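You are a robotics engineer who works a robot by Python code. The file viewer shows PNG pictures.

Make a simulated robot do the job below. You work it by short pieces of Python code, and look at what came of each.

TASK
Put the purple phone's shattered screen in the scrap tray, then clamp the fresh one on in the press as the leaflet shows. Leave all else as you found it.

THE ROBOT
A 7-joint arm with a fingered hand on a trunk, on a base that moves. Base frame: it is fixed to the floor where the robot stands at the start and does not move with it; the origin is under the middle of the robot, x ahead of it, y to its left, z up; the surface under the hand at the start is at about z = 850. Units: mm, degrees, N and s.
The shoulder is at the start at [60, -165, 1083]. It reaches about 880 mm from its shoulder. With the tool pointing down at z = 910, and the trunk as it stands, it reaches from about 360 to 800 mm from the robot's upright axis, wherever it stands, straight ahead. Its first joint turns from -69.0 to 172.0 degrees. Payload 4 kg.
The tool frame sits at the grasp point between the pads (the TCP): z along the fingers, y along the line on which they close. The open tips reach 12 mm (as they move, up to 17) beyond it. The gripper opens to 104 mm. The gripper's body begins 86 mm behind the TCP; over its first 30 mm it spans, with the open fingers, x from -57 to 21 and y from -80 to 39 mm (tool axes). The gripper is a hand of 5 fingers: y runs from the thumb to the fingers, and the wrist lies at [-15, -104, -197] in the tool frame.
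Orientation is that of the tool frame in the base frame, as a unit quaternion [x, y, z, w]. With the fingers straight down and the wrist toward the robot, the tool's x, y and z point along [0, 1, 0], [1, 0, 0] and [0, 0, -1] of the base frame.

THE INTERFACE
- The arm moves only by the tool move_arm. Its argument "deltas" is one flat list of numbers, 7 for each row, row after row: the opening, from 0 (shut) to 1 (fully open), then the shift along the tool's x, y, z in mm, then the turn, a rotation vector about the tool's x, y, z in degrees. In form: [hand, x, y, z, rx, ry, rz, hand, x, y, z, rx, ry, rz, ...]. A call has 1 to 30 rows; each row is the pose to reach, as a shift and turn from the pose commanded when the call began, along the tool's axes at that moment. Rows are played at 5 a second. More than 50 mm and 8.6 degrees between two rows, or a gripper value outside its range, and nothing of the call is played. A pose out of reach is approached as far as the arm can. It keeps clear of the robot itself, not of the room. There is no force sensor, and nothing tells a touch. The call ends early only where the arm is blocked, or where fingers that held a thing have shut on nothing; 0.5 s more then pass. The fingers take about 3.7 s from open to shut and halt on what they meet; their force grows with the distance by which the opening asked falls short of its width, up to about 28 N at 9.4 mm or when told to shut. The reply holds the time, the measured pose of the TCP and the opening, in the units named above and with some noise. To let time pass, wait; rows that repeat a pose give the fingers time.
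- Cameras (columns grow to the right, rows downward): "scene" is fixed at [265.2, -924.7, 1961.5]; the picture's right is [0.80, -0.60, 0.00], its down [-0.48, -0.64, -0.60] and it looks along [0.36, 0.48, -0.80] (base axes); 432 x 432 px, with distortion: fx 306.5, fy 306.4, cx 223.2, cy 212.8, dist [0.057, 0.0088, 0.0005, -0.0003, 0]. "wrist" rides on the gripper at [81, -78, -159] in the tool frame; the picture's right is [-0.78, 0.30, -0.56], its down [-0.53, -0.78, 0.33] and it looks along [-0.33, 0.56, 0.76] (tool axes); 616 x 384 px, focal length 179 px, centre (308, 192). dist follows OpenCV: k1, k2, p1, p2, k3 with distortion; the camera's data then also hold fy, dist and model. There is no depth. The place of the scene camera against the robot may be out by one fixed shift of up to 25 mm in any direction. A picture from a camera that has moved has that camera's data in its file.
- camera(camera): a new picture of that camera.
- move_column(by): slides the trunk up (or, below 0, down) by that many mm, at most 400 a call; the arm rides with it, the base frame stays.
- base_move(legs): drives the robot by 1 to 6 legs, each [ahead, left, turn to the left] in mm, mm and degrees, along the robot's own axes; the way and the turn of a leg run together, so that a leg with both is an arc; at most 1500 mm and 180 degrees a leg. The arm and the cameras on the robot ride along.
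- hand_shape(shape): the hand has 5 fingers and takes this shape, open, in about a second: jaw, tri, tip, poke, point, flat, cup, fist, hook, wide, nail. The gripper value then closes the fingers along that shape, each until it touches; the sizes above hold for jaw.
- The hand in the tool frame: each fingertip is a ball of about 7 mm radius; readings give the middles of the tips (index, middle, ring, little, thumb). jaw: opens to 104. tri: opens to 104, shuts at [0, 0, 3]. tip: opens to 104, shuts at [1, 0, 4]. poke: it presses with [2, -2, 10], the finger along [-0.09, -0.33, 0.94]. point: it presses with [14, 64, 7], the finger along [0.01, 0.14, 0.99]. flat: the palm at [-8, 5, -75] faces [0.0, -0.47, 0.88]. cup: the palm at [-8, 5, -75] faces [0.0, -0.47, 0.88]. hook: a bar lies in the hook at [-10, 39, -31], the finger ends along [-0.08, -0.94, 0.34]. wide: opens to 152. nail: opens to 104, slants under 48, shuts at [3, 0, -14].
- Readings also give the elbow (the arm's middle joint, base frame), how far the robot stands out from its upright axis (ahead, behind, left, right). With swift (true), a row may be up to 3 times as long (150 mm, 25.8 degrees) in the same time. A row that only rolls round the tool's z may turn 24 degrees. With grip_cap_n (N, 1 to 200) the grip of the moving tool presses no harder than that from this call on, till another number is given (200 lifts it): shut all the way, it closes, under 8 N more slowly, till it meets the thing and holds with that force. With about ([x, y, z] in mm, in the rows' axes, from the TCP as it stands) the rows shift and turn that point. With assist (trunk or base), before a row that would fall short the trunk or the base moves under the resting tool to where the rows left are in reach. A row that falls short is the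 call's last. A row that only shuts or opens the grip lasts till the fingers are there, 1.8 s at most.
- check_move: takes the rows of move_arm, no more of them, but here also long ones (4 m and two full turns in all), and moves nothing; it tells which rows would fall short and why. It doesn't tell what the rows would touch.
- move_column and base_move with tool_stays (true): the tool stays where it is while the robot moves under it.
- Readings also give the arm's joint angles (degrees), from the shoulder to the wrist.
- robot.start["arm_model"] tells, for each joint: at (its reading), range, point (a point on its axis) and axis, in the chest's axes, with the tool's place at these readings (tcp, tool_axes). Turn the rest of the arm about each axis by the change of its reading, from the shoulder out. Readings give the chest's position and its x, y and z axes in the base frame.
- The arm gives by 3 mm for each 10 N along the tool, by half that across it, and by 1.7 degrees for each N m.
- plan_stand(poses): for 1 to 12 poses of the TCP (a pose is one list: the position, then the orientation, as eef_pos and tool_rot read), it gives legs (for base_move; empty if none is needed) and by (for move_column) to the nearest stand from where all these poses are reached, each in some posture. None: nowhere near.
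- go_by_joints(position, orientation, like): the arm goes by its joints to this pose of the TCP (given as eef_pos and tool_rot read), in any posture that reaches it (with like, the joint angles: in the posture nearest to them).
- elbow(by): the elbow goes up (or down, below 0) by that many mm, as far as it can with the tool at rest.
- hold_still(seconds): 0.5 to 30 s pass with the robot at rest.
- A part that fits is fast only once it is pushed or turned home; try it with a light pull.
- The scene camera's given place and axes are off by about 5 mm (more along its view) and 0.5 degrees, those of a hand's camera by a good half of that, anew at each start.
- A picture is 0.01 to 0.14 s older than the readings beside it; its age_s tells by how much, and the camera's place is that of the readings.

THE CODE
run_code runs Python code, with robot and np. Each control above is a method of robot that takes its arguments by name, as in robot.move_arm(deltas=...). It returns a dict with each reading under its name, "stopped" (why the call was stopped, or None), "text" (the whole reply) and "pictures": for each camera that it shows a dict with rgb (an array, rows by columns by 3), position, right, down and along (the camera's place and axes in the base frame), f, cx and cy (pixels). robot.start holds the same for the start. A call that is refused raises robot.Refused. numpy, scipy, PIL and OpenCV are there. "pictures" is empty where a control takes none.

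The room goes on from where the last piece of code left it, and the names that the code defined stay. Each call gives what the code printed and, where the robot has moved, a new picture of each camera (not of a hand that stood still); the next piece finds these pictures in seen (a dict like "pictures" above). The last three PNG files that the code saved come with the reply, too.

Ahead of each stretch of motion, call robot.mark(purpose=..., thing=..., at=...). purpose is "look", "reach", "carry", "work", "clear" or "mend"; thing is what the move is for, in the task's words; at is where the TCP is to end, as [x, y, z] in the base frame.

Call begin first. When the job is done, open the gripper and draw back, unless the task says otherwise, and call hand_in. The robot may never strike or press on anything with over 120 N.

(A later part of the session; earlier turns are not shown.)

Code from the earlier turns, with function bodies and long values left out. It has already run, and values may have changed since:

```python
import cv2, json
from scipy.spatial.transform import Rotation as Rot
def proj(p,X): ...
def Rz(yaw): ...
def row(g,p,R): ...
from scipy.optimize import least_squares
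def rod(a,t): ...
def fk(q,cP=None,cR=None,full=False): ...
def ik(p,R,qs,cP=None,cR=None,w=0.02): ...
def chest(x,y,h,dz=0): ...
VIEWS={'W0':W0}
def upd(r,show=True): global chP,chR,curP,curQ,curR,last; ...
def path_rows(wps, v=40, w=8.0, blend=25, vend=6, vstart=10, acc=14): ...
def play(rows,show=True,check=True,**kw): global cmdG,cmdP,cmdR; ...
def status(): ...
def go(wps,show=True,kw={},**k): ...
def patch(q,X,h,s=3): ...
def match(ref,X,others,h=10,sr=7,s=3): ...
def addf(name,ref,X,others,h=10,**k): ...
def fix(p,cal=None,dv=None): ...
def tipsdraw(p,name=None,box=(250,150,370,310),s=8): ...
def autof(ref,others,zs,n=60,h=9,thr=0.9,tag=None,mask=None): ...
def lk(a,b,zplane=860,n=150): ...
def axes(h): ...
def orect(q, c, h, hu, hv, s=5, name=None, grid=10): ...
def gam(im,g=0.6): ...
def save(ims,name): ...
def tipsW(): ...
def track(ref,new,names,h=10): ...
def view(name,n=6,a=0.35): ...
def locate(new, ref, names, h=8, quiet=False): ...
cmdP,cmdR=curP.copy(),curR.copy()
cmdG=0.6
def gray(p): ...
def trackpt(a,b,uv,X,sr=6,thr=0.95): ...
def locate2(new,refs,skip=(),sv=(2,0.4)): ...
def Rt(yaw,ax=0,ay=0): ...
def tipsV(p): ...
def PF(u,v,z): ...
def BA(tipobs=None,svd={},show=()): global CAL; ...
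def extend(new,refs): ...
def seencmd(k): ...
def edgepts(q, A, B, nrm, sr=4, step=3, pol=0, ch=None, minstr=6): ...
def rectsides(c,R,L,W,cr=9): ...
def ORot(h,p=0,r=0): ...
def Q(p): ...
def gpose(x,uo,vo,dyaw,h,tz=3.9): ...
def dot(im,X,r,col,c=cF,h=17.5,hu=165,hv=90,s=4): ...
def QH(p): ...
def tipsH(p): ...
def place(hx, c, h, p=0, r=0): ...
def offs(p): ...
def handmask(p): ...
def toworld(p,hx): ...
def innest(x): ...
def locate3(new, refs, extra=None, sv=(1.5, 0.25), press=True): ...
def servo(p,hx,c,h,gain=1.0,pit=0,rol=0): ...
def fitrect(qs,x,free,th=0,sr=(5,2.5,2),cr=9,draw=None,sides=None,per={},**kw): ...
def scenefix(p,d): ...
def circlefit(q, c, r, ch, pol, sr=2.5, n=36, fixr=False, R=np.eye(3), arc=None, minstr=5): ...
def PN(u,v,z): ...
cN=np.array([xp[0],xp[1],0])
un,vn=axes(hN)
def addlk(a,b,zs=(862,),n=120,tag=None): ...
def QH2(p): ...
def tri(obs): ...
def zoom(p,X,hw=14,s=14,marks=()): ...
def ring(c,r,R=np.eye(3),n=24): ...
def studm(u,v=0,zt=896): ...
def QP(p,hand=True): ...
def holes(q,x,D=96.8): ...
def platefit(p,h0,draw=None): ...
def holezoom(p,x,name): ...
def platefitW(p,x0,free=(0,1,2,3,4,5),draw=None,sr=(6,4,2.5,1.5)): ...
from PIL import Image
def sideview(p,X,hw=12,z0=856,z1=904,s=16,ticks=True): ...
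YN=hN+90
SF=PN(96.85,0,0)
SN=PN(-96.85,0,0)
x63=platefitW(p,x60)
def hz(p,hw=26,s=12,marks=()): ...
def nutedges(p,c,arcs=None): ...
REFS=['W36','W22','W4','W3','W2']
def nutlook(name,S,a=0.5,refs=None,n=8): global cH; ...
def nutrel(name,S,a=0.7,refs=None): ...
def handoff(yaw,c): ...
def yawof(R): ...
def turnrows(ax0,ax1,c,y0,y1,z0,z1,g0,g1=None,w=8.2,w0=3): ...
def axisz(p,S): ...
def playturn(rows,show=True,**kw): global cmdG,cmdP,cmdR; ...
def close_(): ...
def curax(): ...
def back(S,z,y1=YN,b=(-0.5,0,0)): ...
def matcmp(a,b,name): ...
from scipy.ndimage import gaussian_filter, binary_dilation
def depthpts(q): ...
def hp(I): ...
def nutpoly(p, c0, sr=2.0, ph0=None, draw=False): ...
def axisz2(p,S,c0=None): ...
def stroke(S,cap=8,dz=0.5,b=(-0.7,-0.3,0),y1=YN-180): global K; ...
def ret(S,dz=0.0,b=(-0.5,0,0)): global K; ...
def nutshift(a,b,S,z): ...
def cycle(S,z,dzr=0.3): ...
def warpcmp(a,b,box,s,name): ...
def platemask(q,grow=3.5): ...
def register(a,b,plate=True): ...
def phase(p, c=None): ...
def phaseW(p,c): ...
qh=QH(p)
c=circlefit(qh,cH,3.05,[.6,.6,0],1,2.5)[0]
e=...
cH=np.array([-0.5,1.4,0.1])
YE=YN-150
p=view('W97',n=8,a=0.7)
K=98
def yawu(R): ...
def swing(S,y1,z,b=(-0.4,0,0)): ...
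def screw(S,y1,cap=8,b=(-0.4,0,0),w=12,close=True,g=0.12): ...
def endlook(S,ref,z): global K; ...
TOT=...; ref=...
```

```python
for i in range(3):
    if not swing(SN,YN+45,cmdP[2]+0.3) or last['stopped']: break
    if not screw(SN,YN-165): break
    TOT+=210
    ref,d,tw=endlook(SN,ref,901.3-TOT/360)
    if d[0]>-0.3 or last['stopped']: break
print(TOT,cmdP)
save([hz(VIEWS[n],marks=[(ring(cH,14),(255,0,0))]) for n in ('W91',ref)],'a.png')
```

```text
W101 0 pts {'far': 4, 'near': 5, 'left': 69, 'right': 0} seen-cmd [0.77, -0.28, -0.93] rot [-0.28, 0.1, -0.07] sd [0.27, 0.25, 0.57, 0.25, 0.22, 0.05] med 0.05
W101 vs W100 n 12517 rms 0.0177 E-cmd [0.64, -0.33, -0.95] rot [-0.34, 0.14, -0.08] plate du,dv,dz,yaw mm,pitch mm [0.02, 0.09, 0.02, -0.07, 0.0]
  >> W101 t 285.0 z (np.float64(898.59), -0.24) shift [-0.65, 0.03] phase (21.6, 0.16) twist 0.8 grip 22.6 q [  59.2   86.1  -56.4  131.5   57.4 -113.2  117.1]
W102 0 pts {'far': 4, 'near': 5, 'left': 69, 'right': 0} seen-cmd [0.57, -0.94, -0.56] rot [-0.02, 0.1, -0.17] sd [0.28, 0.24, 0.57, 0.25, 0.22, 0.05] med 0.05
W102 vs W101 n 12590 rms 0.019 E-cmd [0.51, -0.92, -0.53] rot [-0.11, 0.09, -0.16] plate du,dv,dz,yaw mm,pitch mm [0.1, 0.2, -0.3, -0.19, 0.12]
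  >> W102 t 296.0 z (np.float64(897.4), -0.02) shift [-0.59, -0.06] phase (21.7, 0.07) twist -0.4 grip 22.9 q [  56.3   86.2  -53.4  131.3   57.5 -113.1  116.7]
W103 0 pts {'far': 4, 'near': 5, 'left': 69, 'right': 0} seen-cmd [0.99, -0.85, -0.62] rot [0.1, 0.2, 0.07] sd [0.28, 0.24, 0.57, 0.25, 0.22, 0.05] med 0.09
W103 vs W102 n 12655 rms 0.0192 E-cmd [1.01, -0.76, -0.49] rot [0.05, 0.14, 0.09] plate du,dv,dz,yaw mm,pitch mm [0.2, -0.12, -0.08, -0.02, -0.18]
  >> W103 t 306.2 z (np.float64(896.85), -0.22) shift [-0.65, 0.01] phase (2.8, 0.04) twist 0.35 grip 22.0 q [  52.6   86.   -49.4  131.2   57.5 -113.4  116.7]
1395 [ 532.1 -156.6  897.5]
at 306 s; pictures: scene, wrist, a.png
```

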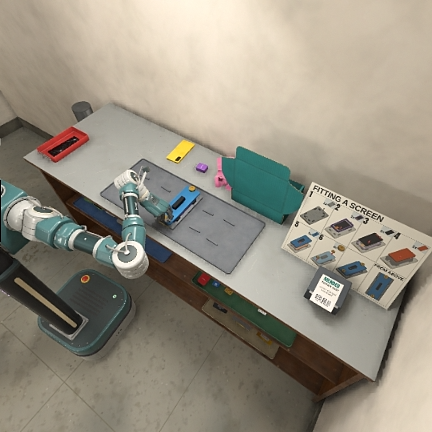

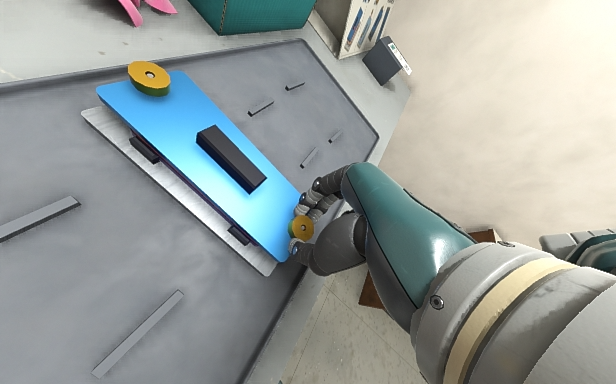

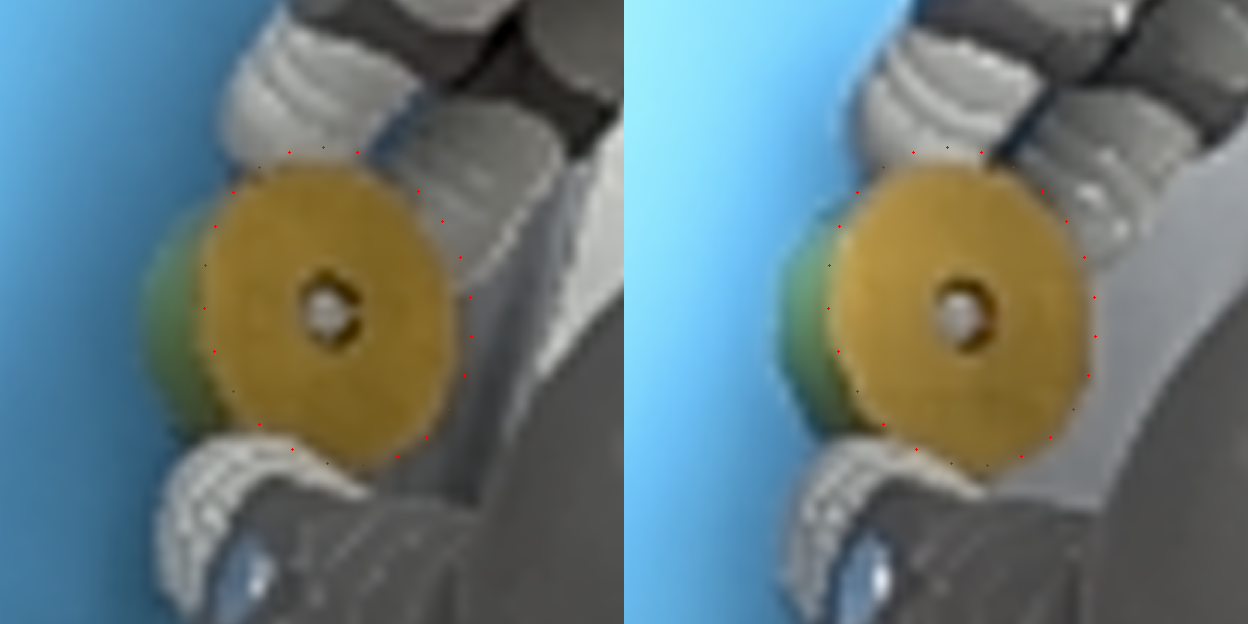

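```python
def phase2(p,dbg=False):
    qh=QH(p); qh['HM']=np.zeros_like(qh['HM']); c=circlefit(qh,cH,3.05,[.6,.6,-.6],1,2.5)[0]; img=p['flt'].astype(np.float32); A=np.radians(np.arange(0,360,2.)); ts=np.arange(12,16.01,.05)
    for it in range(2):
        W=c+ts[:,None,None]*np.stack([np.cos(A),np.sin(A),0*A],-1)[None]; uv=proj(qh,W).astype(np.float32)
        I=cv2.remap(img,uv[...,0],uv[...,1],cv2.INTER_CUBIC); G=np.linalg.norm(gaussian_filter(I,(7,1.5,0),order=(1,0,0),mode=('nearest','wrap','nearest')),axis=2)*20
        r=ts[G.argmax(0)]; w=np.clip(G.max(0)/25,0,1)*(np.linalg.norm(uv[40]-proj(qh,tipsH(p)[2]+[0,-1,2]),axis=1)>13)*(r>12.4)*(r<15.6)
        B=np.stack([1+0*A]+[f(k*A) for k in (1,2,3,4,12) for f in (np.cos,np.sin)],1)
        x=least_squares(lambda x:np.r_[w*(B@x-r),1.0*x[3:9]],np.r_[13.9,np.zeros(10)],loss='soft_l1',f_scale=0.15).x; c=c+[x[1],x[2],0]
    return round(float(np.degrees(np.arctan2(x[10],x[9]))/12%30),1),round(float(np.hypot(x[9],x[10])),2),c[:2].round(1).tolist()
for n in ['W%d'%i for i in (85,86,87,88,89,90,91,93,96,97,98,99,100,101,102,103)]: print(n,phase2(VIEWS[n]))
def feel(S):
    global K
    n='W%d'%K; K+=1; p=view(n,n=8,a=0.7); locate3(n,[]); t=np.array(last['fingertips']); tw=(t[0,0]+t[1,0])/2-t[4,0]
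    rz=Rot.from_matrix(cmdR.T@curR).as_rotvec(degrees=True)[2]; rs=Rot.from_matrix(cmdR.T@fix(p)['RR']).as_rotvec(degrees=True)[2]; ph=phase2(p)
    print('  >>',n,'yaw',round(yawu(cmdR)),'z',axisz(p,S),'phase',ph,'twist',round(tw,2),'rot z meas/seen',round(rz,2),round(rs,2),'tips',t[[0,1,4]].tolist())
    return n,ph[0],tw,rs
swing(SN,YN+15,897.8)
play([(cmdP.copy(),cmdR.copy(),0.12)],show=False,grip_cap_n=9)
n0,ph0,tw,rs=feel(SN); names=[n0]
for da in (45,22,22,22,22):
    screw(SN,yawu(cmdR)-da,close=False,w=8); TOT+=da
    n,ph,tw,rs=feel(SN); names.append(n); dph=(ph-ph0+15)%30-15
    if abs(dph)>5 or tw>2.2 or abs(rs)>1 or last['stopped']: break
print(TOT)
save([hz(VIEWS[n],hw=20,s=8) for n in names[-5:]],'a.png')
```

```text
W85 (16.5, 0.16, [-0.8, 0.2])
W86 (20.1, 0.16, [-0.6, 0.5])
W87 (26.0, 0.09, [-1.5, 0.2])
W88 (25.0, 0.08, [-1.9, 1.0])
W89 (24.8, 0.09, [-1.4, 0.4])
W90 (8.9, 0.13, [-1.5, -0.5])
W91 (6.7, 0.04, [-1.3, -0.2])
W93 (14.6, 0.19, [-0.4, 1.7])
W96 (14.4, 0.23, [-0.4, 2.1])
W97 (16.8, 0.08, [-0.1, 1.5])
W98 (21.2, 0.13, [0.7, 1.5])
W99 (19.4, 0.15, [0.2, 1.4])
W100 (22.0, 0.04, [0.0, 1.2])
W101 (20.3, 0.11, [0.2, 1.3])
W102 (25.8, 0.15, [-0.6, 0.9])
W103 (2.9, 0.11, [-0.3, 0.7])
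W104 0 pts {'far': 4, 'near': 4, 'left': 0, 'right': 69} seen-cmd [-0.1, -0.23, -0.01] rot [0.16, -0.25, 0.12] sd [0.18, 0.26, 0.88, 0.24, 0.21, 0.05] med 0.02
  >> W104 yaw 124 z (np.float64(897.13), 0.19) phase (9.5, 0.09, [0.0, 1.5]) twist 0.2 rot z meas/seen -0.05 0.12 tips [[8.4, 18.4, 3.4], [-9.2, 18.2, 2.9], [-0.6, -17.5, 2.4]]
W105 0 pts {'far': 0, 'near': 11, 'left': 11, 'right': 6} seen-cmd [0.6, 0.11, -0.03] rot [0.0, -0.11, -0.14] sd [0.24, 0.2, 0.35, 0.23, 0.24, 0.15] med 0.44
  >> W105 yaw 79 z (np.float64(896.97), 0.0) phase (8.4, 0.18, [-0.9, 1.0]) twist 0.55 rot z meas/seen -0.09 -0.14 tips [[8.3, 17.9, 2.9], [-8.4, 18.4, 3.9], [-0.6, -17.5, 2.4]]
W106 0 pts {'far': 0, 'near': 8, 'left': 23, 'right': 0} seen-cmd [0.14, -0.12, 0.09] rot [-0.08, 0.01, 0.0] sd [0.58, 0.49, 1.32, 0.23, 0.24, 0.13] med 0.08
  >> W106 yaw 57 z (np.float64(897.07), -0.21) phase (7.3, 0.13, [-0.5, 1.3]) twist -0.85 rot z meas/seen 0.02 0.0 tips [[8.0, 18.9, 3.9], [-8.1, 17.4, 3.8], [0.8, -17.7, 3.2]]
W107 0 pts {'far': 4, 'near': 6, 'left': 69, 'right': 0} seen-cmd [0.33, 0.12, -0.98] rot [-0.18, -0.04, -0.27] sd [0.36, 0.19, 0.98, 0.19, 0.25, 0.05] med 0.3
  >> W107 yaw 35 z (np.float64(896.79), 0.01) phase (10.1, 0.14, [-0.1, 1.3]) twist 1.4 rot z meas/seen -0.04 -0.27 tips [[8.9, 18.1, 3.7], [-8.1, 17.4, 3.8], [-1.0, -17.9, 2.9]]
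W108 0 pts {'far': 3, 'near': 6, 'left': 69, 'right': 0} seen-cmd [0.59, -0.23, -0.89] rot [-0.24, 0.3, -0.39] sd [0.28, 0.17, 0.93, 0.2, 0.25, 0.05] med 0.16
  >> W108 yaw 13 z (np.float64(896.8), -0.09) phase (12.8, 0.08, [-0.9, 1.2]) twist 0.55 rot z meas/seen -0.39 -0.39 tips [[9.0, 18.6, 4.2], [-8.1, 17.4, 3.8], [-0.1, -17.6, 3.0]]
W109 0 pts {'far': 3, 'near': 7, 'left': 69, 'right': 0} seen-cmd [0.83, -0.24, -1.1] rot [-0.13, 0.29, -0.14] sd [0.15, 0.24, 0.8, 0.21, 0.23, 0.06] med 0.61
  >> W109 yaw -9 z (np.float64(896.29), 0.05) phase (8.5, 0.2, [-0.9, 0.6]) twist 0.55 rot z meas/seen -0.05 -0.14 tips [[9.0, 18.6, 4.2], [-8.1, 17.4, 3.8], [-0.1, -17.6, 3.0]]
1528
at 318 s; pictures: scene, wrist, a.png
```

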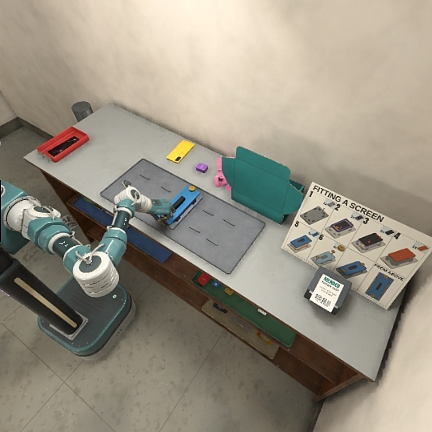

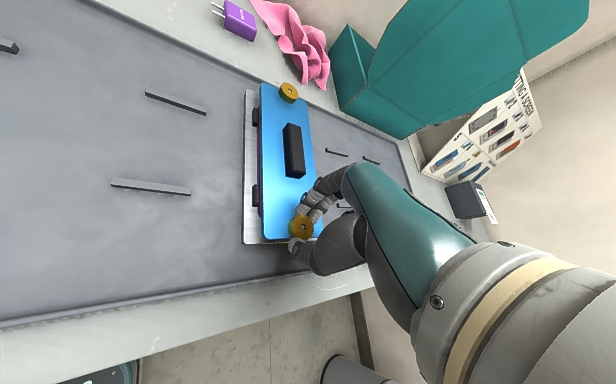

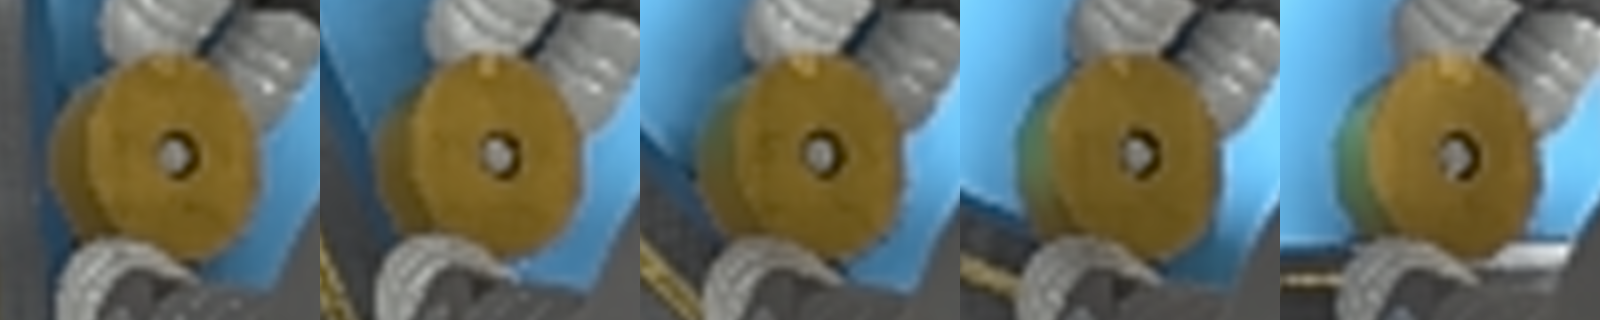

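```python
da=yawu(cmdR)-(YN-165); screw(SN,YN-165,close=False,w=8); TOT+=da
ref,d,tw=endlook(SN,'W103',896.7); print(phase2(VIEWS[ref]),TOT); register('W100',ref)
warpcmp('W103',ref,(70,50,340,290),2.2,'a.png')
save([hz(VIEWS[n],hw=16,s=12) for n in ('W103','W109',ref,'W90')],'c.png')
```

```text
W110 0 pts {'far': 4, 'near': 5, 'left': 69, 'right': 0} seen-cmd [0.62, -0.4, -0.62] rot [-0.04, 0.0, -0.14] sd [0.27, 0.24, 0.57, 0.25, 0.22, 0.05] med 0.03
W110 vs W103 n 12577 rms 0.0186 E-cmd [0.66, -0.33, -0.47] rot [-0.1, -0.06, -0.12] plate du,dv,dz,yaw mm,pitch mm [-0.11, -0.15, -0.16, 0.16, 0.39]
  >> W110 t 320.3 z (np.float64(896.81), -0.01) shift [-0.39, 0.03] phase (14.8, 0.15) twist -0.6 grip 21.8 q [  51.5   85.9  -48.5  131.4   57.2 -113.4  116.6]
(11.1, 0.12, [-0.5, 1.0]) 1575.0
W110 vs W100 n 12520 rms 0.0176 E-cmd [0.65, -0.34, -0.51] rot [-0.1, -0.05, -0.12] plate du,dv,dz,yaw mm,pitch mm [0.11, 0.13, -0.3, -0.12, 0.4]
at 320 s; pictures: scene, wrist, a.png, c.png
```

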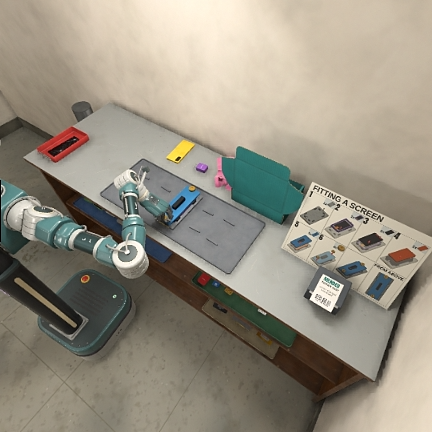

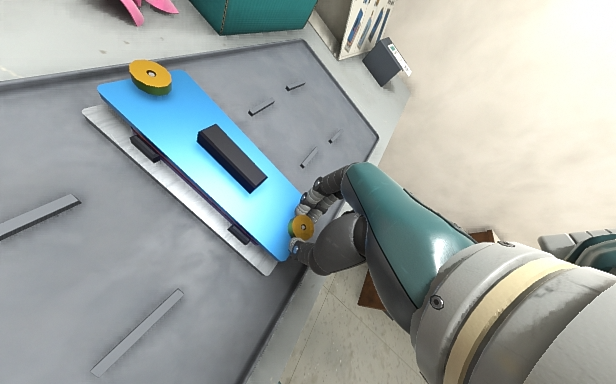

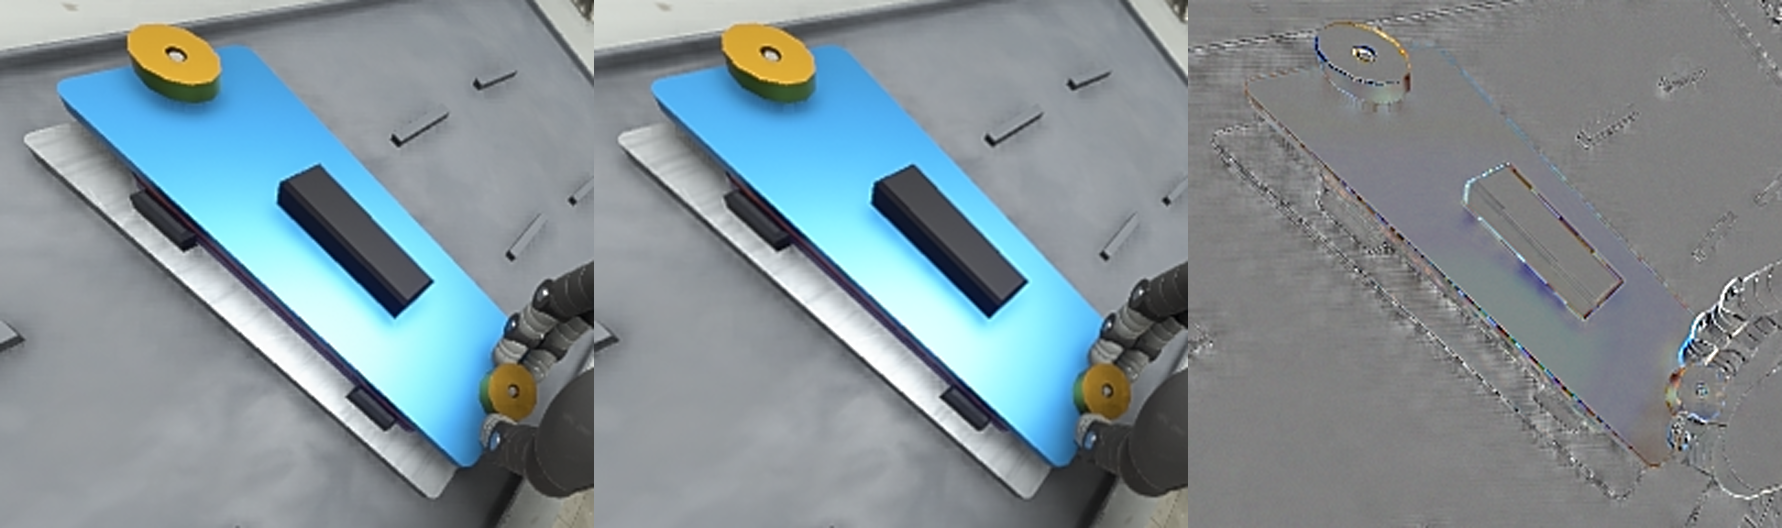

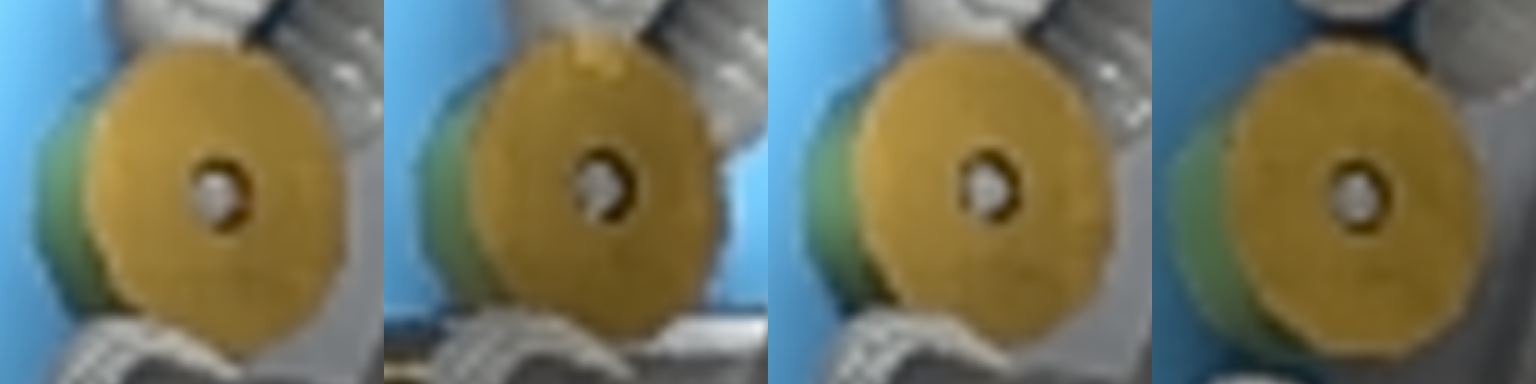

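```python
swing(SN,YN+15,897.6)
play([(cmdP.copy(),cmdR.copy(),0.12)],show=False,grip_cap_n=9)
n0,ph0,tw,rs=feel(SN); names=[n0]
for da in (45,45,45,45):
    screw(SN,yawu(cmdR)-da,close=False,w=9); TOT+=da
    n,ph,tw,rs=feel(SN); names.append(n); dph=(ph-ph0+15)%30-15
    if abs(dph)>7 or tw>2.4 or abs(rs)>1 or last['stopped']: break
print(TOT)
save([hz(VIEWS[n],hw=20,s=8) for n in names[-5:]],'a.png')
```

```text
W111 0 pts {'far': 4, 'near': 4, 'left': 0, 'right': 69} seen-cmd [0.34, -0.27, -0.59] rot [-0.01, -0.27, 0.07] sd [0.17, 0.27, 0.88, 0.24, 0.21, 0.05] med 0.03
  >> W111 yaw 124 z (np.float64(896.72), 0.16) phase (16.0, 0.19, [-0.4, 1.6]) twist -0.45 rot z meas/seen 0.17 0.07 tips [[7.8, 18.9, 2.8], [-8.3, 18.1, 3.3], [0.2, -16.6, 2.7]]
W112 0 pts {'far': 0, 'near': 11, 'left': 12, 'right': 6} seen-cmd [0.68, 0.06, -0.52] rot [-0.06, 0.06, -0.38] sd [0.24, 0.19, 0.34, 0.23, 0.24, 0.15] med 0.41
  >> W112 yaw 79 z (np.float64(896.54), -0.09) phase (1.3, 0.11, [-1.1, 1.4]) twist 1.75 rot z meas/seen -0.44 -0.38 tips [[9.3, 19.4, 3.6], [-8.8, 17.8, 4.3], [-1.5, -17.2, 2.0]]
1620.0
at 328 s; pictures: scene, wrist, a.png
```

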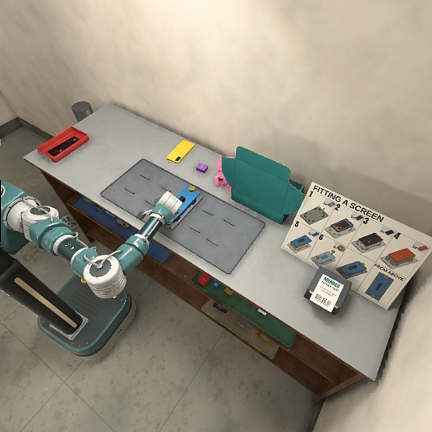

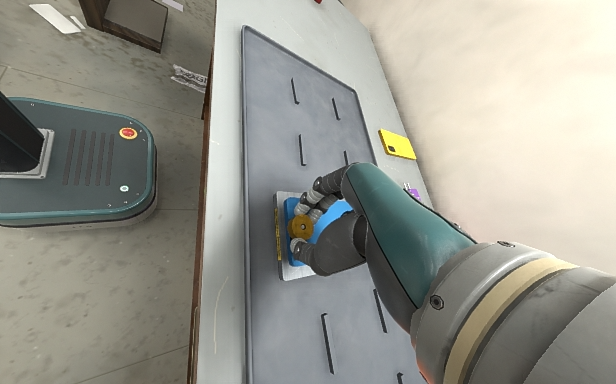

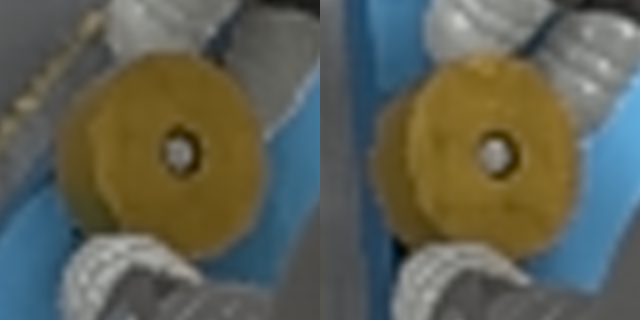

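```python
register('W105','W112',False); warpcmp('W105','W112',(230,100,400,380),2.6,'b.png')
play([(cmdP.copy(),cmdR.copy(),0.04)],show=False,grip_cap_n=17)
n0,ph0,tw,rs=feel(SN)
screw(SN,yawu(cmdR)-14,close=False,w=3.5,g=0.04); TOT+=14
n,ph,tw,rs=feel(SN)
save([hz(VIEWS[m],hw=22,s=12) for m in ('W112',n0,n)],'a.png')
```

```text
W112 vs W105 n 8897 rms 0.0233 E-cmd [0.71, 0.05, -0.25] rot [0.03, 0.18, -0.33] 
W113 0 pts {'far': 0, 'near': 11, 'left': 12, 'right': 6} seen-cmd [1.3, -0.27, -0.48] rot [-0.06, 0.07, -0.34] sd [0.24, 0.2, 0.33, 0.23, 0.24, 0.16] med 0.49
  >> W113 yaw 79 z (np.float64(896.61), 0.06) phase (2.6, 0.06, [-1.6, 1.3]) twist 0.15 rot z meas/seen -0.44 -0.34 tips [[8.8, 17.4, 4.0], [-10.3, 16.1, 2.8], [-0.9, -17.4, 1.8]]
W114 0 pts {'far': 0, 'near': 11, 'left': 20, 'right': 2} seen-cmd [0.92, -0.31, -0.64] rot [-0.23, -0.07, -0.34] sd [0.24, 0.24, 0.39, 0.22, 0.24, 0.14] med 0.29
  >> W114 yaw 65 z (np.float64(896.38), 0.01) phase (5.7, 0.14, [-1.2, 1.2]) twist 3.4 rot z meas/seen -0.26 -0.34 tips [[8.8, 17.4, 4.0], [-8.4, 16.7, 3.1], [-3.2, -15.9, 2.0]]
at 330 s; pictures: scene, wrist, b.png, a.png
```

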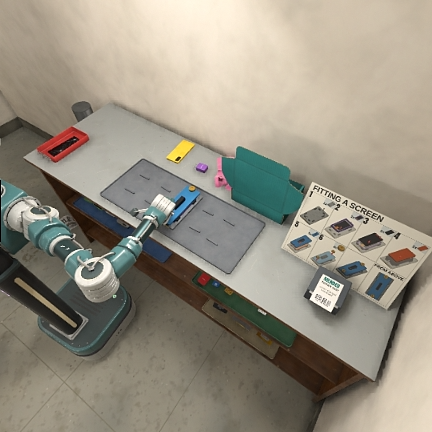

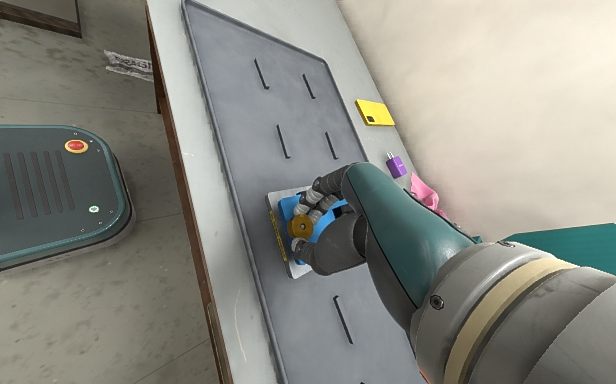

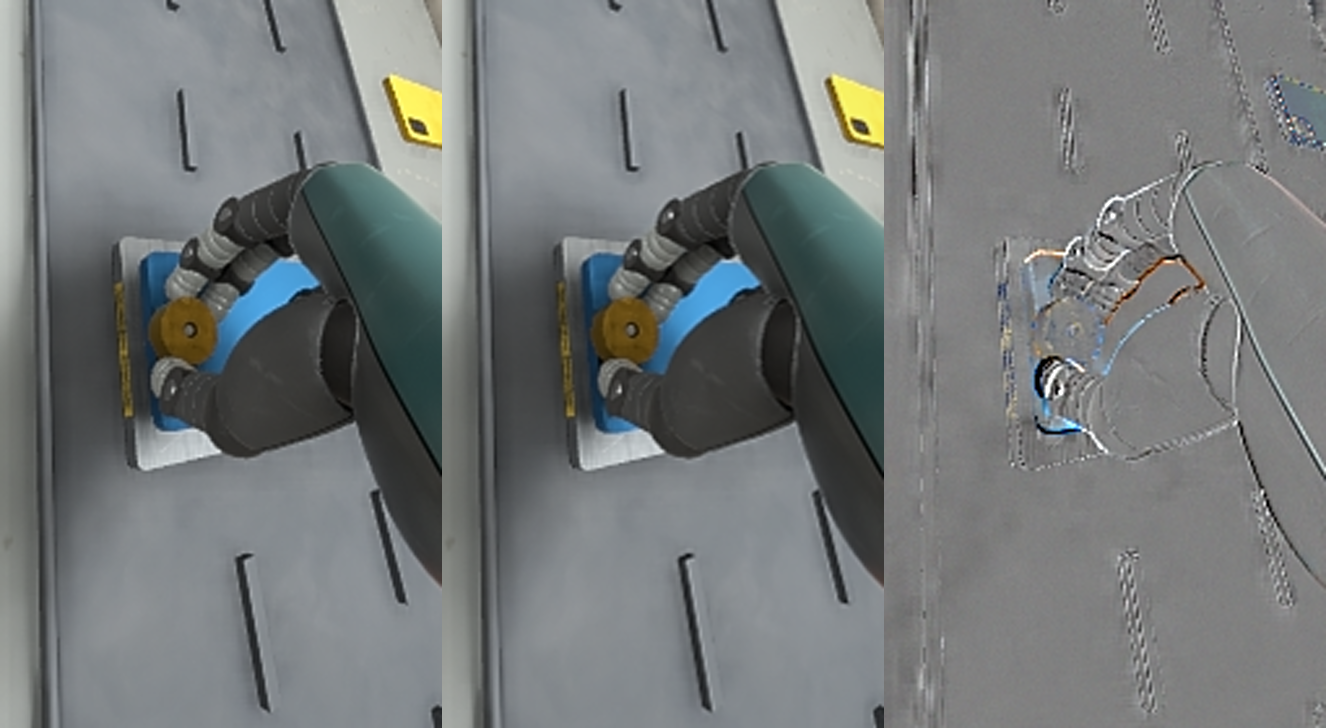

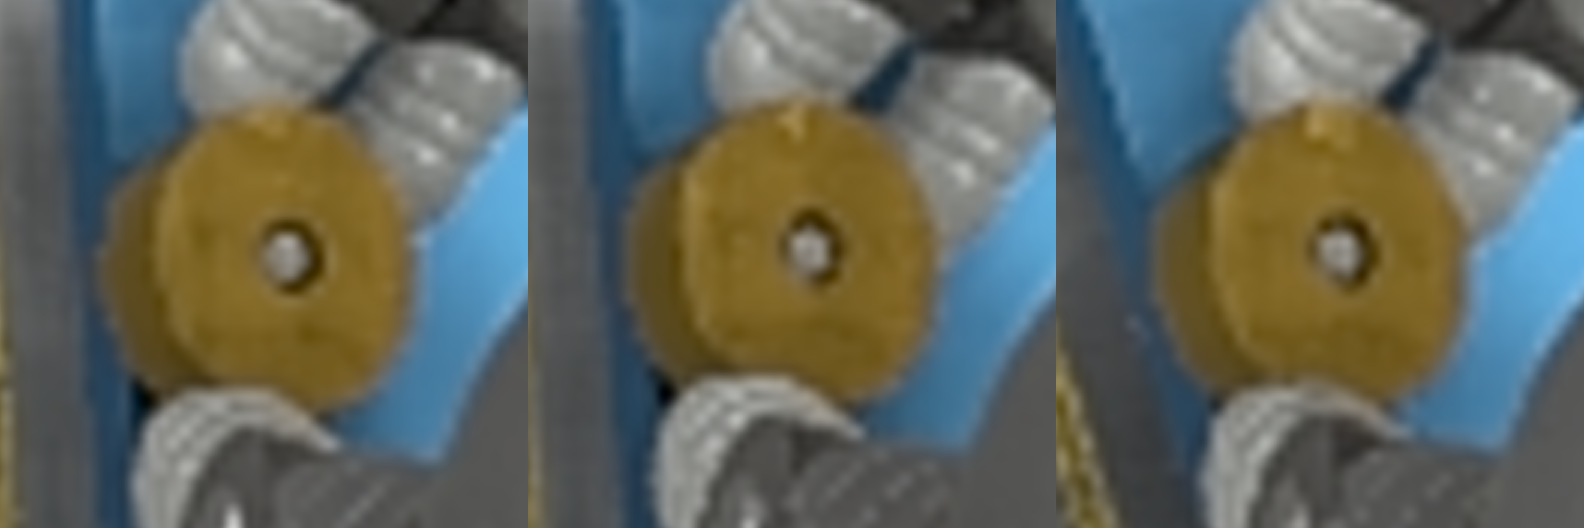

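```python
names=[n]; ph0=ph
for i in range(3):
    screw(SN,yawu(cmdR)-11,close=False,w=3.5,g=0.04); TOT+=11
    n,ph,tw,rs=feel(SN); names.append(n); dph=(ph-ph0+12)%30-12; ph0=ph
    rz=Rot.from_matrix(cmdR.T@curR).as_rotvec(degrees=True)[2]
    if dph>6.5 or abs(rs-rz)>0.6 or last['stopped']: break
save([hz(VIEWS[m],hw=22,s=10) for m in names],'a.png')
```

```text
W115 0 pts {'far': 0, 'near': 6, 'left': 25, 'right': 0} seen-cmd [1.34, -0.33, -0.67] rot [-0.13, -0.06, -0.58] sd [0.59, 0.47, 1.33, 0.25, 0.25, 0.15] med 0.27
  >> W115 yaw 54 z (np.float64(896.52), 0.11) phase (5.6, 0.17, [-1.7, 1.5]) twist 2.75 rot z meas/seen -0.69 -0.58 tips [[8.3, 17.9, 3.6], [-8.4, 16.7, 3.1], [-2.8, -17.4, 2.1]]
W116 0 pts {'far': 3, 'near': 6, 'left': 69, 'right': 0} seen-cmd [1.3, -0.95, -0.74] rot [-0.31, 0.01, -0.71] sd [0.37, 0.25, 0.99, 0.19, 0.24, 0.05] med 0.22
  >> W116 yaw 43 z (np.float64(896.42), 0.05) phase (3.8, 0.24, [-1.9, 1.4]) twist 0.65 rot z meas/seen -0.55 -0.71 tips [[8.3, 17.9, 3.6], [-8.4, 16.7, 3.1], [-0.7, -17.0, 3.2]]
W117 0 pts {'far': 2, 'near': 6, 'left': 69, 'right': 0} seen-cmd [0.49, 0.38, -0.61] rot [-0.31, 0.09, -0.75] sd [0.36, 0.18, 0.99, 0.19, 0.25, 0.05] med 0.35
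  >> W117 yaw 32 z (np.float64(896.48), 0.13) phase (10.2, 0.11, [-0.1, 0.9]) twist -4.6 rot z meas/seen -0.48 -0.75 tips [[8.3, 17.9, 3.6], [-9.1, 17.0, 4.1], [4.2, -17.2, 2.9]]
at 333 s; pictures: scene, wrist, a.png
```

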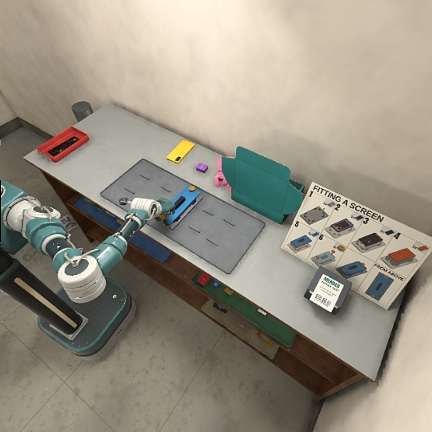

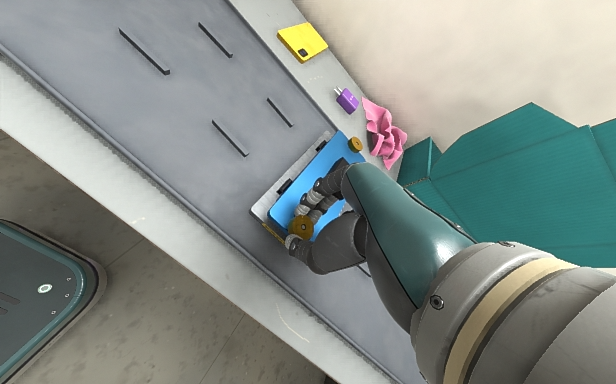

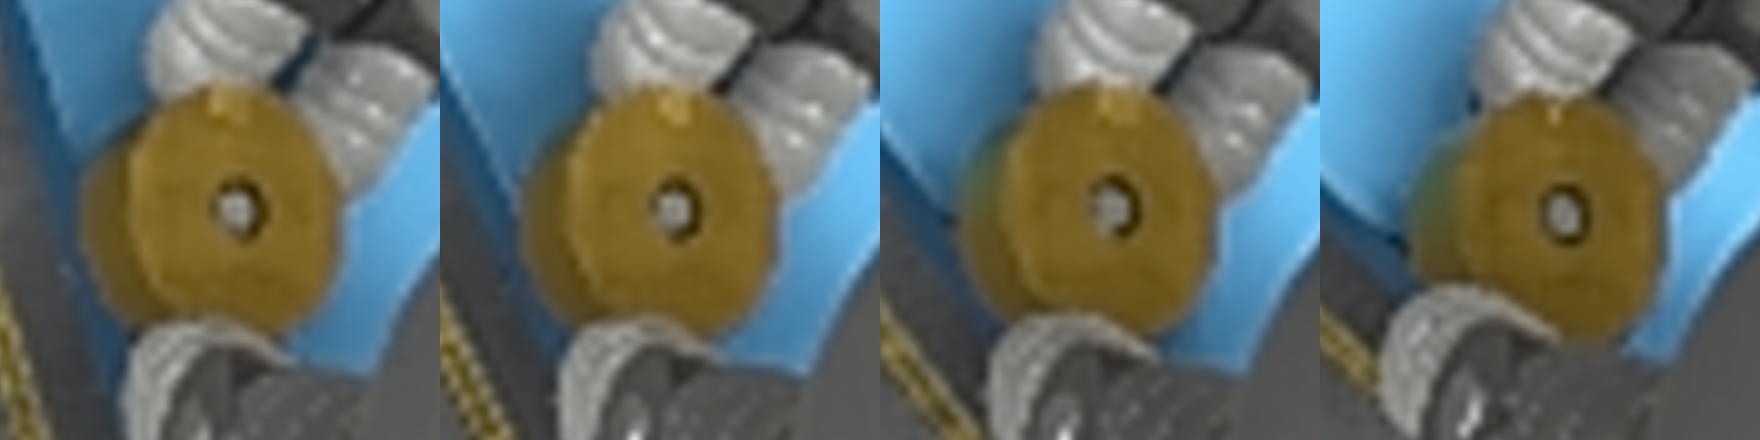

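```python
ims=[]
for n in ('W94','W96','W104','W105','W106','W107','W108','W112','W114','W115','W116'):
    p=VIEWS[n]; q=fix(p); V,Z=np.meshgrid(np.arange(45,-45,-0.1),np.arange(865,850,-0.1))
    W=cN-108.2*un+V[...,None]*vn+Z[...,None]*np.array([0,0,1.]); uv=proj(q,W).astype(np.float32)
    ims.append(cv2.remap(p['flt'].astype(np.float32),uv[...,0],uv[...,1],cv2.INTER_CUBIC))
for n in ('W0','W1','W38','W40','W41','W43','W44','W50'):
    p=VIEWS[n]; q=fix(p); uv=proj(q,W).astype(np.float32)
    im=cv2.remap(p['rgb'].astype(np.float32),uv[...,0],uv[...,1],cv2.INTER_CUBIC)
    if im.mean()>20: ims.append(im); print(n)
out=[np.mean(ims[:11],0)]+ims[11:]
Image.fromarray(np.clip(np.vstack(out)*1.5,0,255).astype(np.uint8)).save('a.png')
```

```text
W0
W1
W38
W40
W41
W43
W44
at 333 s; pictures: a.png
```

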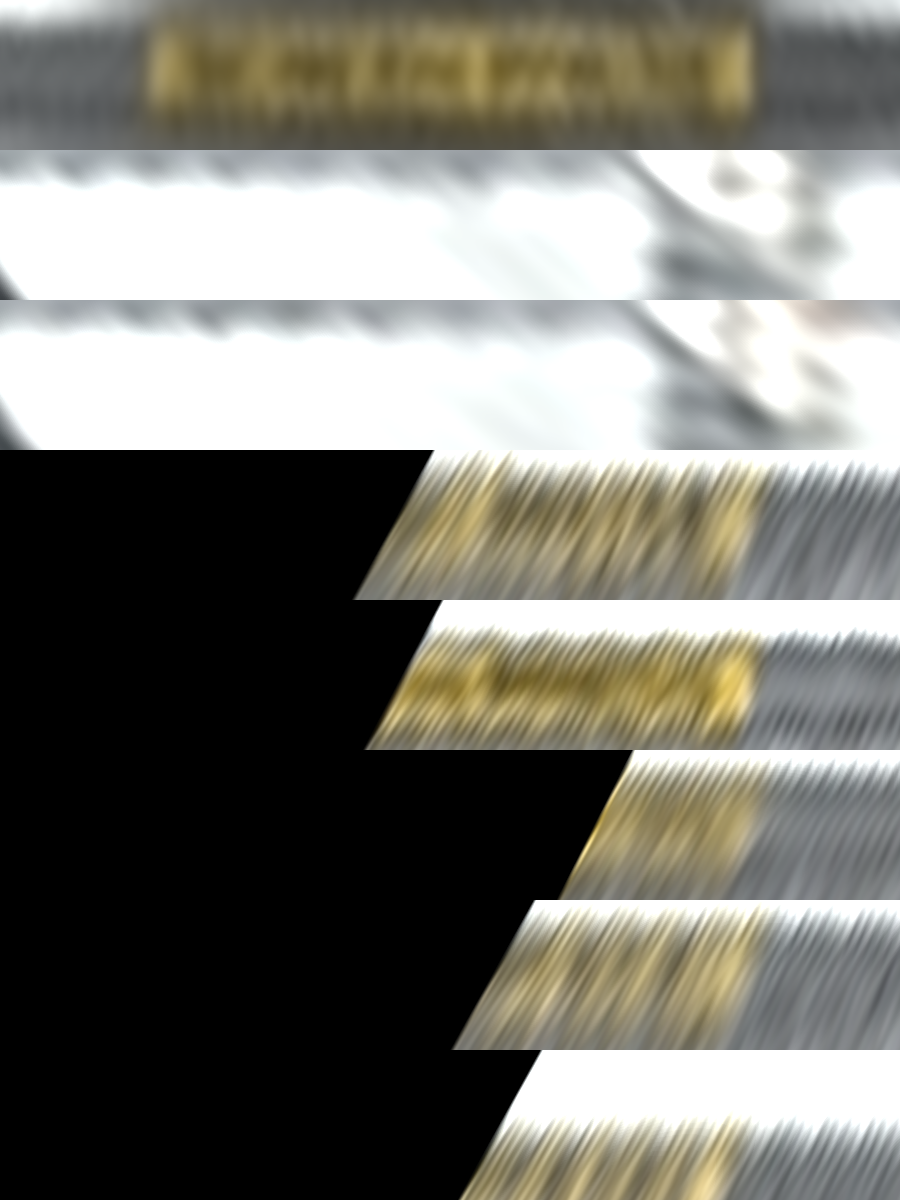

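```python
phs=[phaseW(VIEWS[n],circlefit(Q(VIEWS[n]),SF+[0,0,897.2],13.9,[.7,.3,-1],-1,2.5,n=72)[0]) for n in ('W103','W110','W102')]; print(phs)
robot.mark(purpose='work',thing='second brass thumb nut',at=(cmdP+[0,0,2]).round(1).tolist())
go([(cmdP+[0,0,2.2],cmdR.copy(),cmdG)],v=1.2,vstart=1.2,vend=1.2)
n,ph,tw,rs=feel(SN); register('W117',n,False); d=nutshift('W117',n,SN,896.4); print('nut moved under the pull',d)
if d[0]<0.7:
    robot.mark(purpose='clear',thing='second brass thumb nut',at=(cmdP+[0,0,22]).round(1).tolist())
    play([(cmdP.copy(),cmdR.copy(),0.34)],show=False)
    YF=YN+np.median([a for a,b in phs])-16; YF=YF-30 if YF>YN+1 else YF; print(YF)
    gF=SF+[-0.5,0,897.8]-handoff(YF,cH)
    robot.mark(purpose='reach',thing='first brass thumb nut',at=gF.round(1).tolist())
    rows=path_rows([(cmdP+[0,0,27],Rz(yawu(cmdR)+5),0.34),(gF+[0,0,28],Rz(YF-4),0.34),(gF,Rz(YF),0.34)],v=30,blend=12,vstart=7,acc=9,vend=3)
    for p_,R_,g_ in rows: print(np.round([(p_-cN)@un,(p_-cN)@vn,p_[2],yawof(R_)],1))
    play(rows)
    n,ph,tw,rs=feel(SF); locate3(n,REFS); x=platefitW(VIEWS[n],x63)
    save([hz(VIEWS[n],marks=[(ring(cH,14),(255,0,0))])],'a.png')
```

```text
[(9.4, 0.19), (9.9, 0.18), (9.8, 0.21)]
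t 333.8 cmd [ 532.3 -158.6  899.5] meas [ 532.4 -157.4  896.7] err [ 0.1  1.2 -2.8] rot err(tool) [-0.36, 0.07, -0.48] grip 19.4
  tips [[8.3, 17.9, 3.6], [-9.1, 17.0, 4.1], [-25.3, -4.0, -65.6], [-37.1, -4.6, -70.2], [4.2, -17.2, 2.9]] 
  q [ 53.2 114.9 -62.5 126.1  92.5 -39.    8.9] elbow [191.9, -403.1, 1167.2] ["joints allow a turn about the tool's z of: [90.0, -130.0]"]
W118 0 pts {'far': 2, 'near': 6, 'left': 69, 'right': 0} seen-cmd [0.41, 0.44, -2.26] rot [-0.19, 0.06, -0.73] sd [0.36, 0.18, 0.99, 0.19, 0.25, 0.05] med 0.36
  >> W118 yaw 32 z (np.float64(896.86), 0.14) phase (11.5, 0.09, [-0.3, 0.5]) twist -4.6 rot z meas/seen -0.48 -0.73 tips [[8.3, 17.9, 3.6], [-9.1, 17.0, 4.1], [4.2, -17.2, 2.9]]
W118 vs W117 n 11963 rms 0.0128 E-cmd [0.5, 0.35, -2.72] rot [-0.32, 0.14, -0.73] 
nut moved under the pull [-0.12, -0.07]
102.57705665199322
[-98.5  -0.7 906.5  33.1]
[-97.7  -0.7 921.6  36.1]
[-80.9  -0.7 926.5  42.3]
[-56.5  -0.8 926.4  50.1]
[-32.1  -0.9 926.3  57.8]
[ -7.6  -1.  926.2  65.5]
[ 16.8  -1.  926.1  73.3]
[ 41.2  -1.1 926.   81. ]
[ 65.7  -1.2 925.9  88.7]
[ 89.9  -1.3 925.6  96.4]
[ 96.7  -1.3 912.7 100.4]
[ 96.7  -1.3 900.8 102.1]
[ 96.7  -1.3 897.8 102.6]
t 338.4 cmd [717.4 -96.4 897.8] meas [717.8 -96.3 897.3] err [ 0.4  0.1 -0.5] rot err(tool) [-0.11, -0.01, -0.17] grip 35.3
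  tips [[7.8, 25.2, 3.6], [-9.2, 25.3, 3.7], [-25.4, -6.9, -55.8], [-35.2, -8.8, -62.1], [-0.3, -25.5, 2.7]] 
  q [ 72.4  56.4 -50.8  50.9 104.3 -99.6 -82.7] elbow [439.3, -243.9, 1035.9] ["joints allow a turn about the tool's z of: [250.0, -30.0]"]
W119 0 pts {'far': 0, 'near': 0, 'left': 0, 'right': 61} seen-cmd [0.34, -0.02, -0.36] rot [-0.08, -0.01, -0.18] sd [1.42, 0.51, 1.5, 0.25, 0.25, 0.03] med 0.03
  >> W119 yaw 103 z (np.float64(897.14), -0.23) phase (17.6, 0.18, [0.2, 1.4]) twist -0.4 rot z meas/seen -0.17 -0.18 tips [[7.8, 25.2, 3.6], [-9.2, 25.3, 3.7], [-0.3, -25.5, 2.7]]
W119 1 pts {'far': 0, 'near': 0, 'left': 0, 'right': 61} seen-cmd [1.11, 0.26, -0.36] rot [-0.08, -0.05, -0.17] sd [1.02, 0.36, 1.39, 0.12, 0.24, 0.03] med 0.07
fit [627.12, -126.42, 882.61, 18.74, -0.0, -0.07, 214.58, 76.45] n/med [(5, 0.05, 0.1), (24, -0.01, 0.16), (125, 0.0, 0.07), (128, 0.0, 0.01)]
in nest frame u,v,z [1.62, -0.68, 882.61] dheading,pitch,roll [-0.03, -0.0, -0.07]
at 339 s; pictures: scene, wrist, a.png
```

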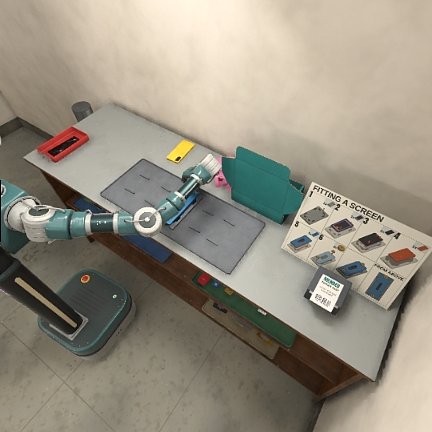

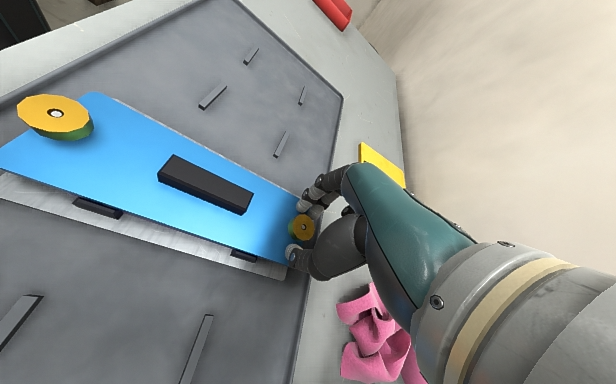

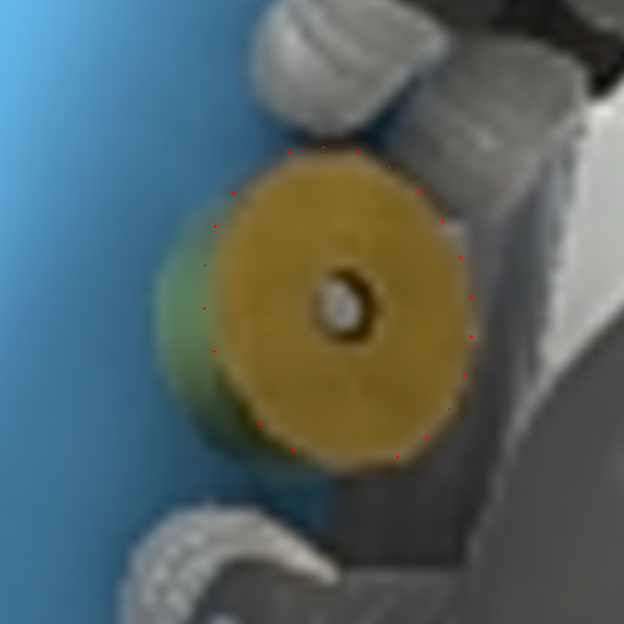

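```python
robot.mark(purpose='work',thing='first brass thumb nut',at=(cmdP-[0,0,0.5]).round(1).tolist())
play([(cmdP.copy(),cmdR.copy(),0.04)],show=False,grip_cap_n=16)
n0,ph0,tw,rs=feel(SF); names=[n0]; TF=0
for da in (40,45,45,43):
    if not screw(SF,yawu(cmdR)-da,close=False,w=8,g=0.04,b=(-0.6,-0.2,0)): break
    TF+=da
    n,ph,tw,rs=feel(SF); names.append(n); dph=(ph-ph0+15)%30-15; ph0=ph
    if abs(dph)>6.5 or abs(tw)>2.6 or abs(rs)>0.65 or last['stopped']: break
print(TF,curQ)
save([hz(VIEWS[n],hw=20,s=8) for n in names[-5:]],'a.png')
```

```text
W120 0 pts {'far': 0, 'near': 0, 'left': 0, 'right': 61} seen-cmd [-0.11, 0.46, 0.77] rot [-0.17, -0.02, -0.14] sd [1.42, 0.51, 1.5, 0.25, 0.25, 0.03] med 0.02
  >> W120 yaw 103 z (np.float64(897.42), 0.09) phase (17.4, 0.17, [-0.5, 0.6]) twist 0.85 rot z meas/seen -0.17 -0.14 tips [[10.6, 16.1, 4.4], [-8.5, 15.6, 3.6], [0.2, -17.7, 2.3]]
W121 0 pts {'far': 2, 'near': 0, 'left': 63, 'right': 46} seen-cmd [-0.12, 0.96, -0.28] rot [-0.25, 0.09, -0.22] sd [0.31, 0.27, 0.18, 0.18, 0.19, 0.03] med 0.03
  >> W121 yaw 63 z (np.float64(896.42), -0.2) phase (19.4, 0.07, [0.3, 0.6]) twist 1.65 rot z meas/seen -0.24 -0.22 tips [[8.9, 17.0, 3.6], [-9.2, 17.0, 3.9], [-1.8, -17.6, 1.7]]
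W122 0 pts {'far': 5, 'near': 0, 'left': 47, 'right': 0} seen-cmd [0.93, 0.79, -0.86] rot [-0.23, 0.19, -0.56] sd [0.66, 0.17, 1.36, 0.25, 0.25, 0.06] med 0.08
  >> W122 yaw 18 z (np.float64(896.59), 0.17) phase (18.1, 0.14, [-0.0, 0.7]) twist 0.6 rot z meas/seen -0.4 -0.56 tips [[10.0, 17.0, 4.4], [-9.2, 17.0, 3.9], [-0.2, -16.8, 2.0]]
W123 0 pts {'far': 6, 'near': 0, 'left': 42, 'right': 0} seen-cmd [1.35, 0.45, -0.82] rot [-0.23, 0.26, -0.38] sd [0.24, 0.41, 1.44, 0.24, 0.24, 0.09] med 0.04
  >> W123 yaw -27 z (np.float64(896.22), -0.06) phase (24.2, 0.15, [0.0, 0.7]) twist 0.7 rot z meas/seen -0.2 -0.38 tips [[10.0, 17.0, 4.4], [-9.2, 17.0, 3.9], [-0.3, -17.7, 2.8]]
W124 0 pts {'far': 10, 'near': 4, 'left': 69, 'right': 1} seen-cmd [-0.83, -1.67, -0.13] rot [-0.1, 0.08, -0.16] sd [0.16, 0.16, 0.58, 0.2, 0.14, 0.04] med 0.05
  >> W124 yaw -70 z (np.float64(896.76), -0.08) phase (29.0, 0.08, [-2.9, 0.2]) twist -0.05 rot z meas/seen -0.01 -0.16 tips [[10.0, 17.0, 4.4], [-9.1, 14.0, 3.6], [0.5, -18.2, 3.3]]
173 [  77.2   55.1  -69.2   84.1   46.3 -116.   110.5]
at 347 s; pictures: scene, wrist, a.png
```

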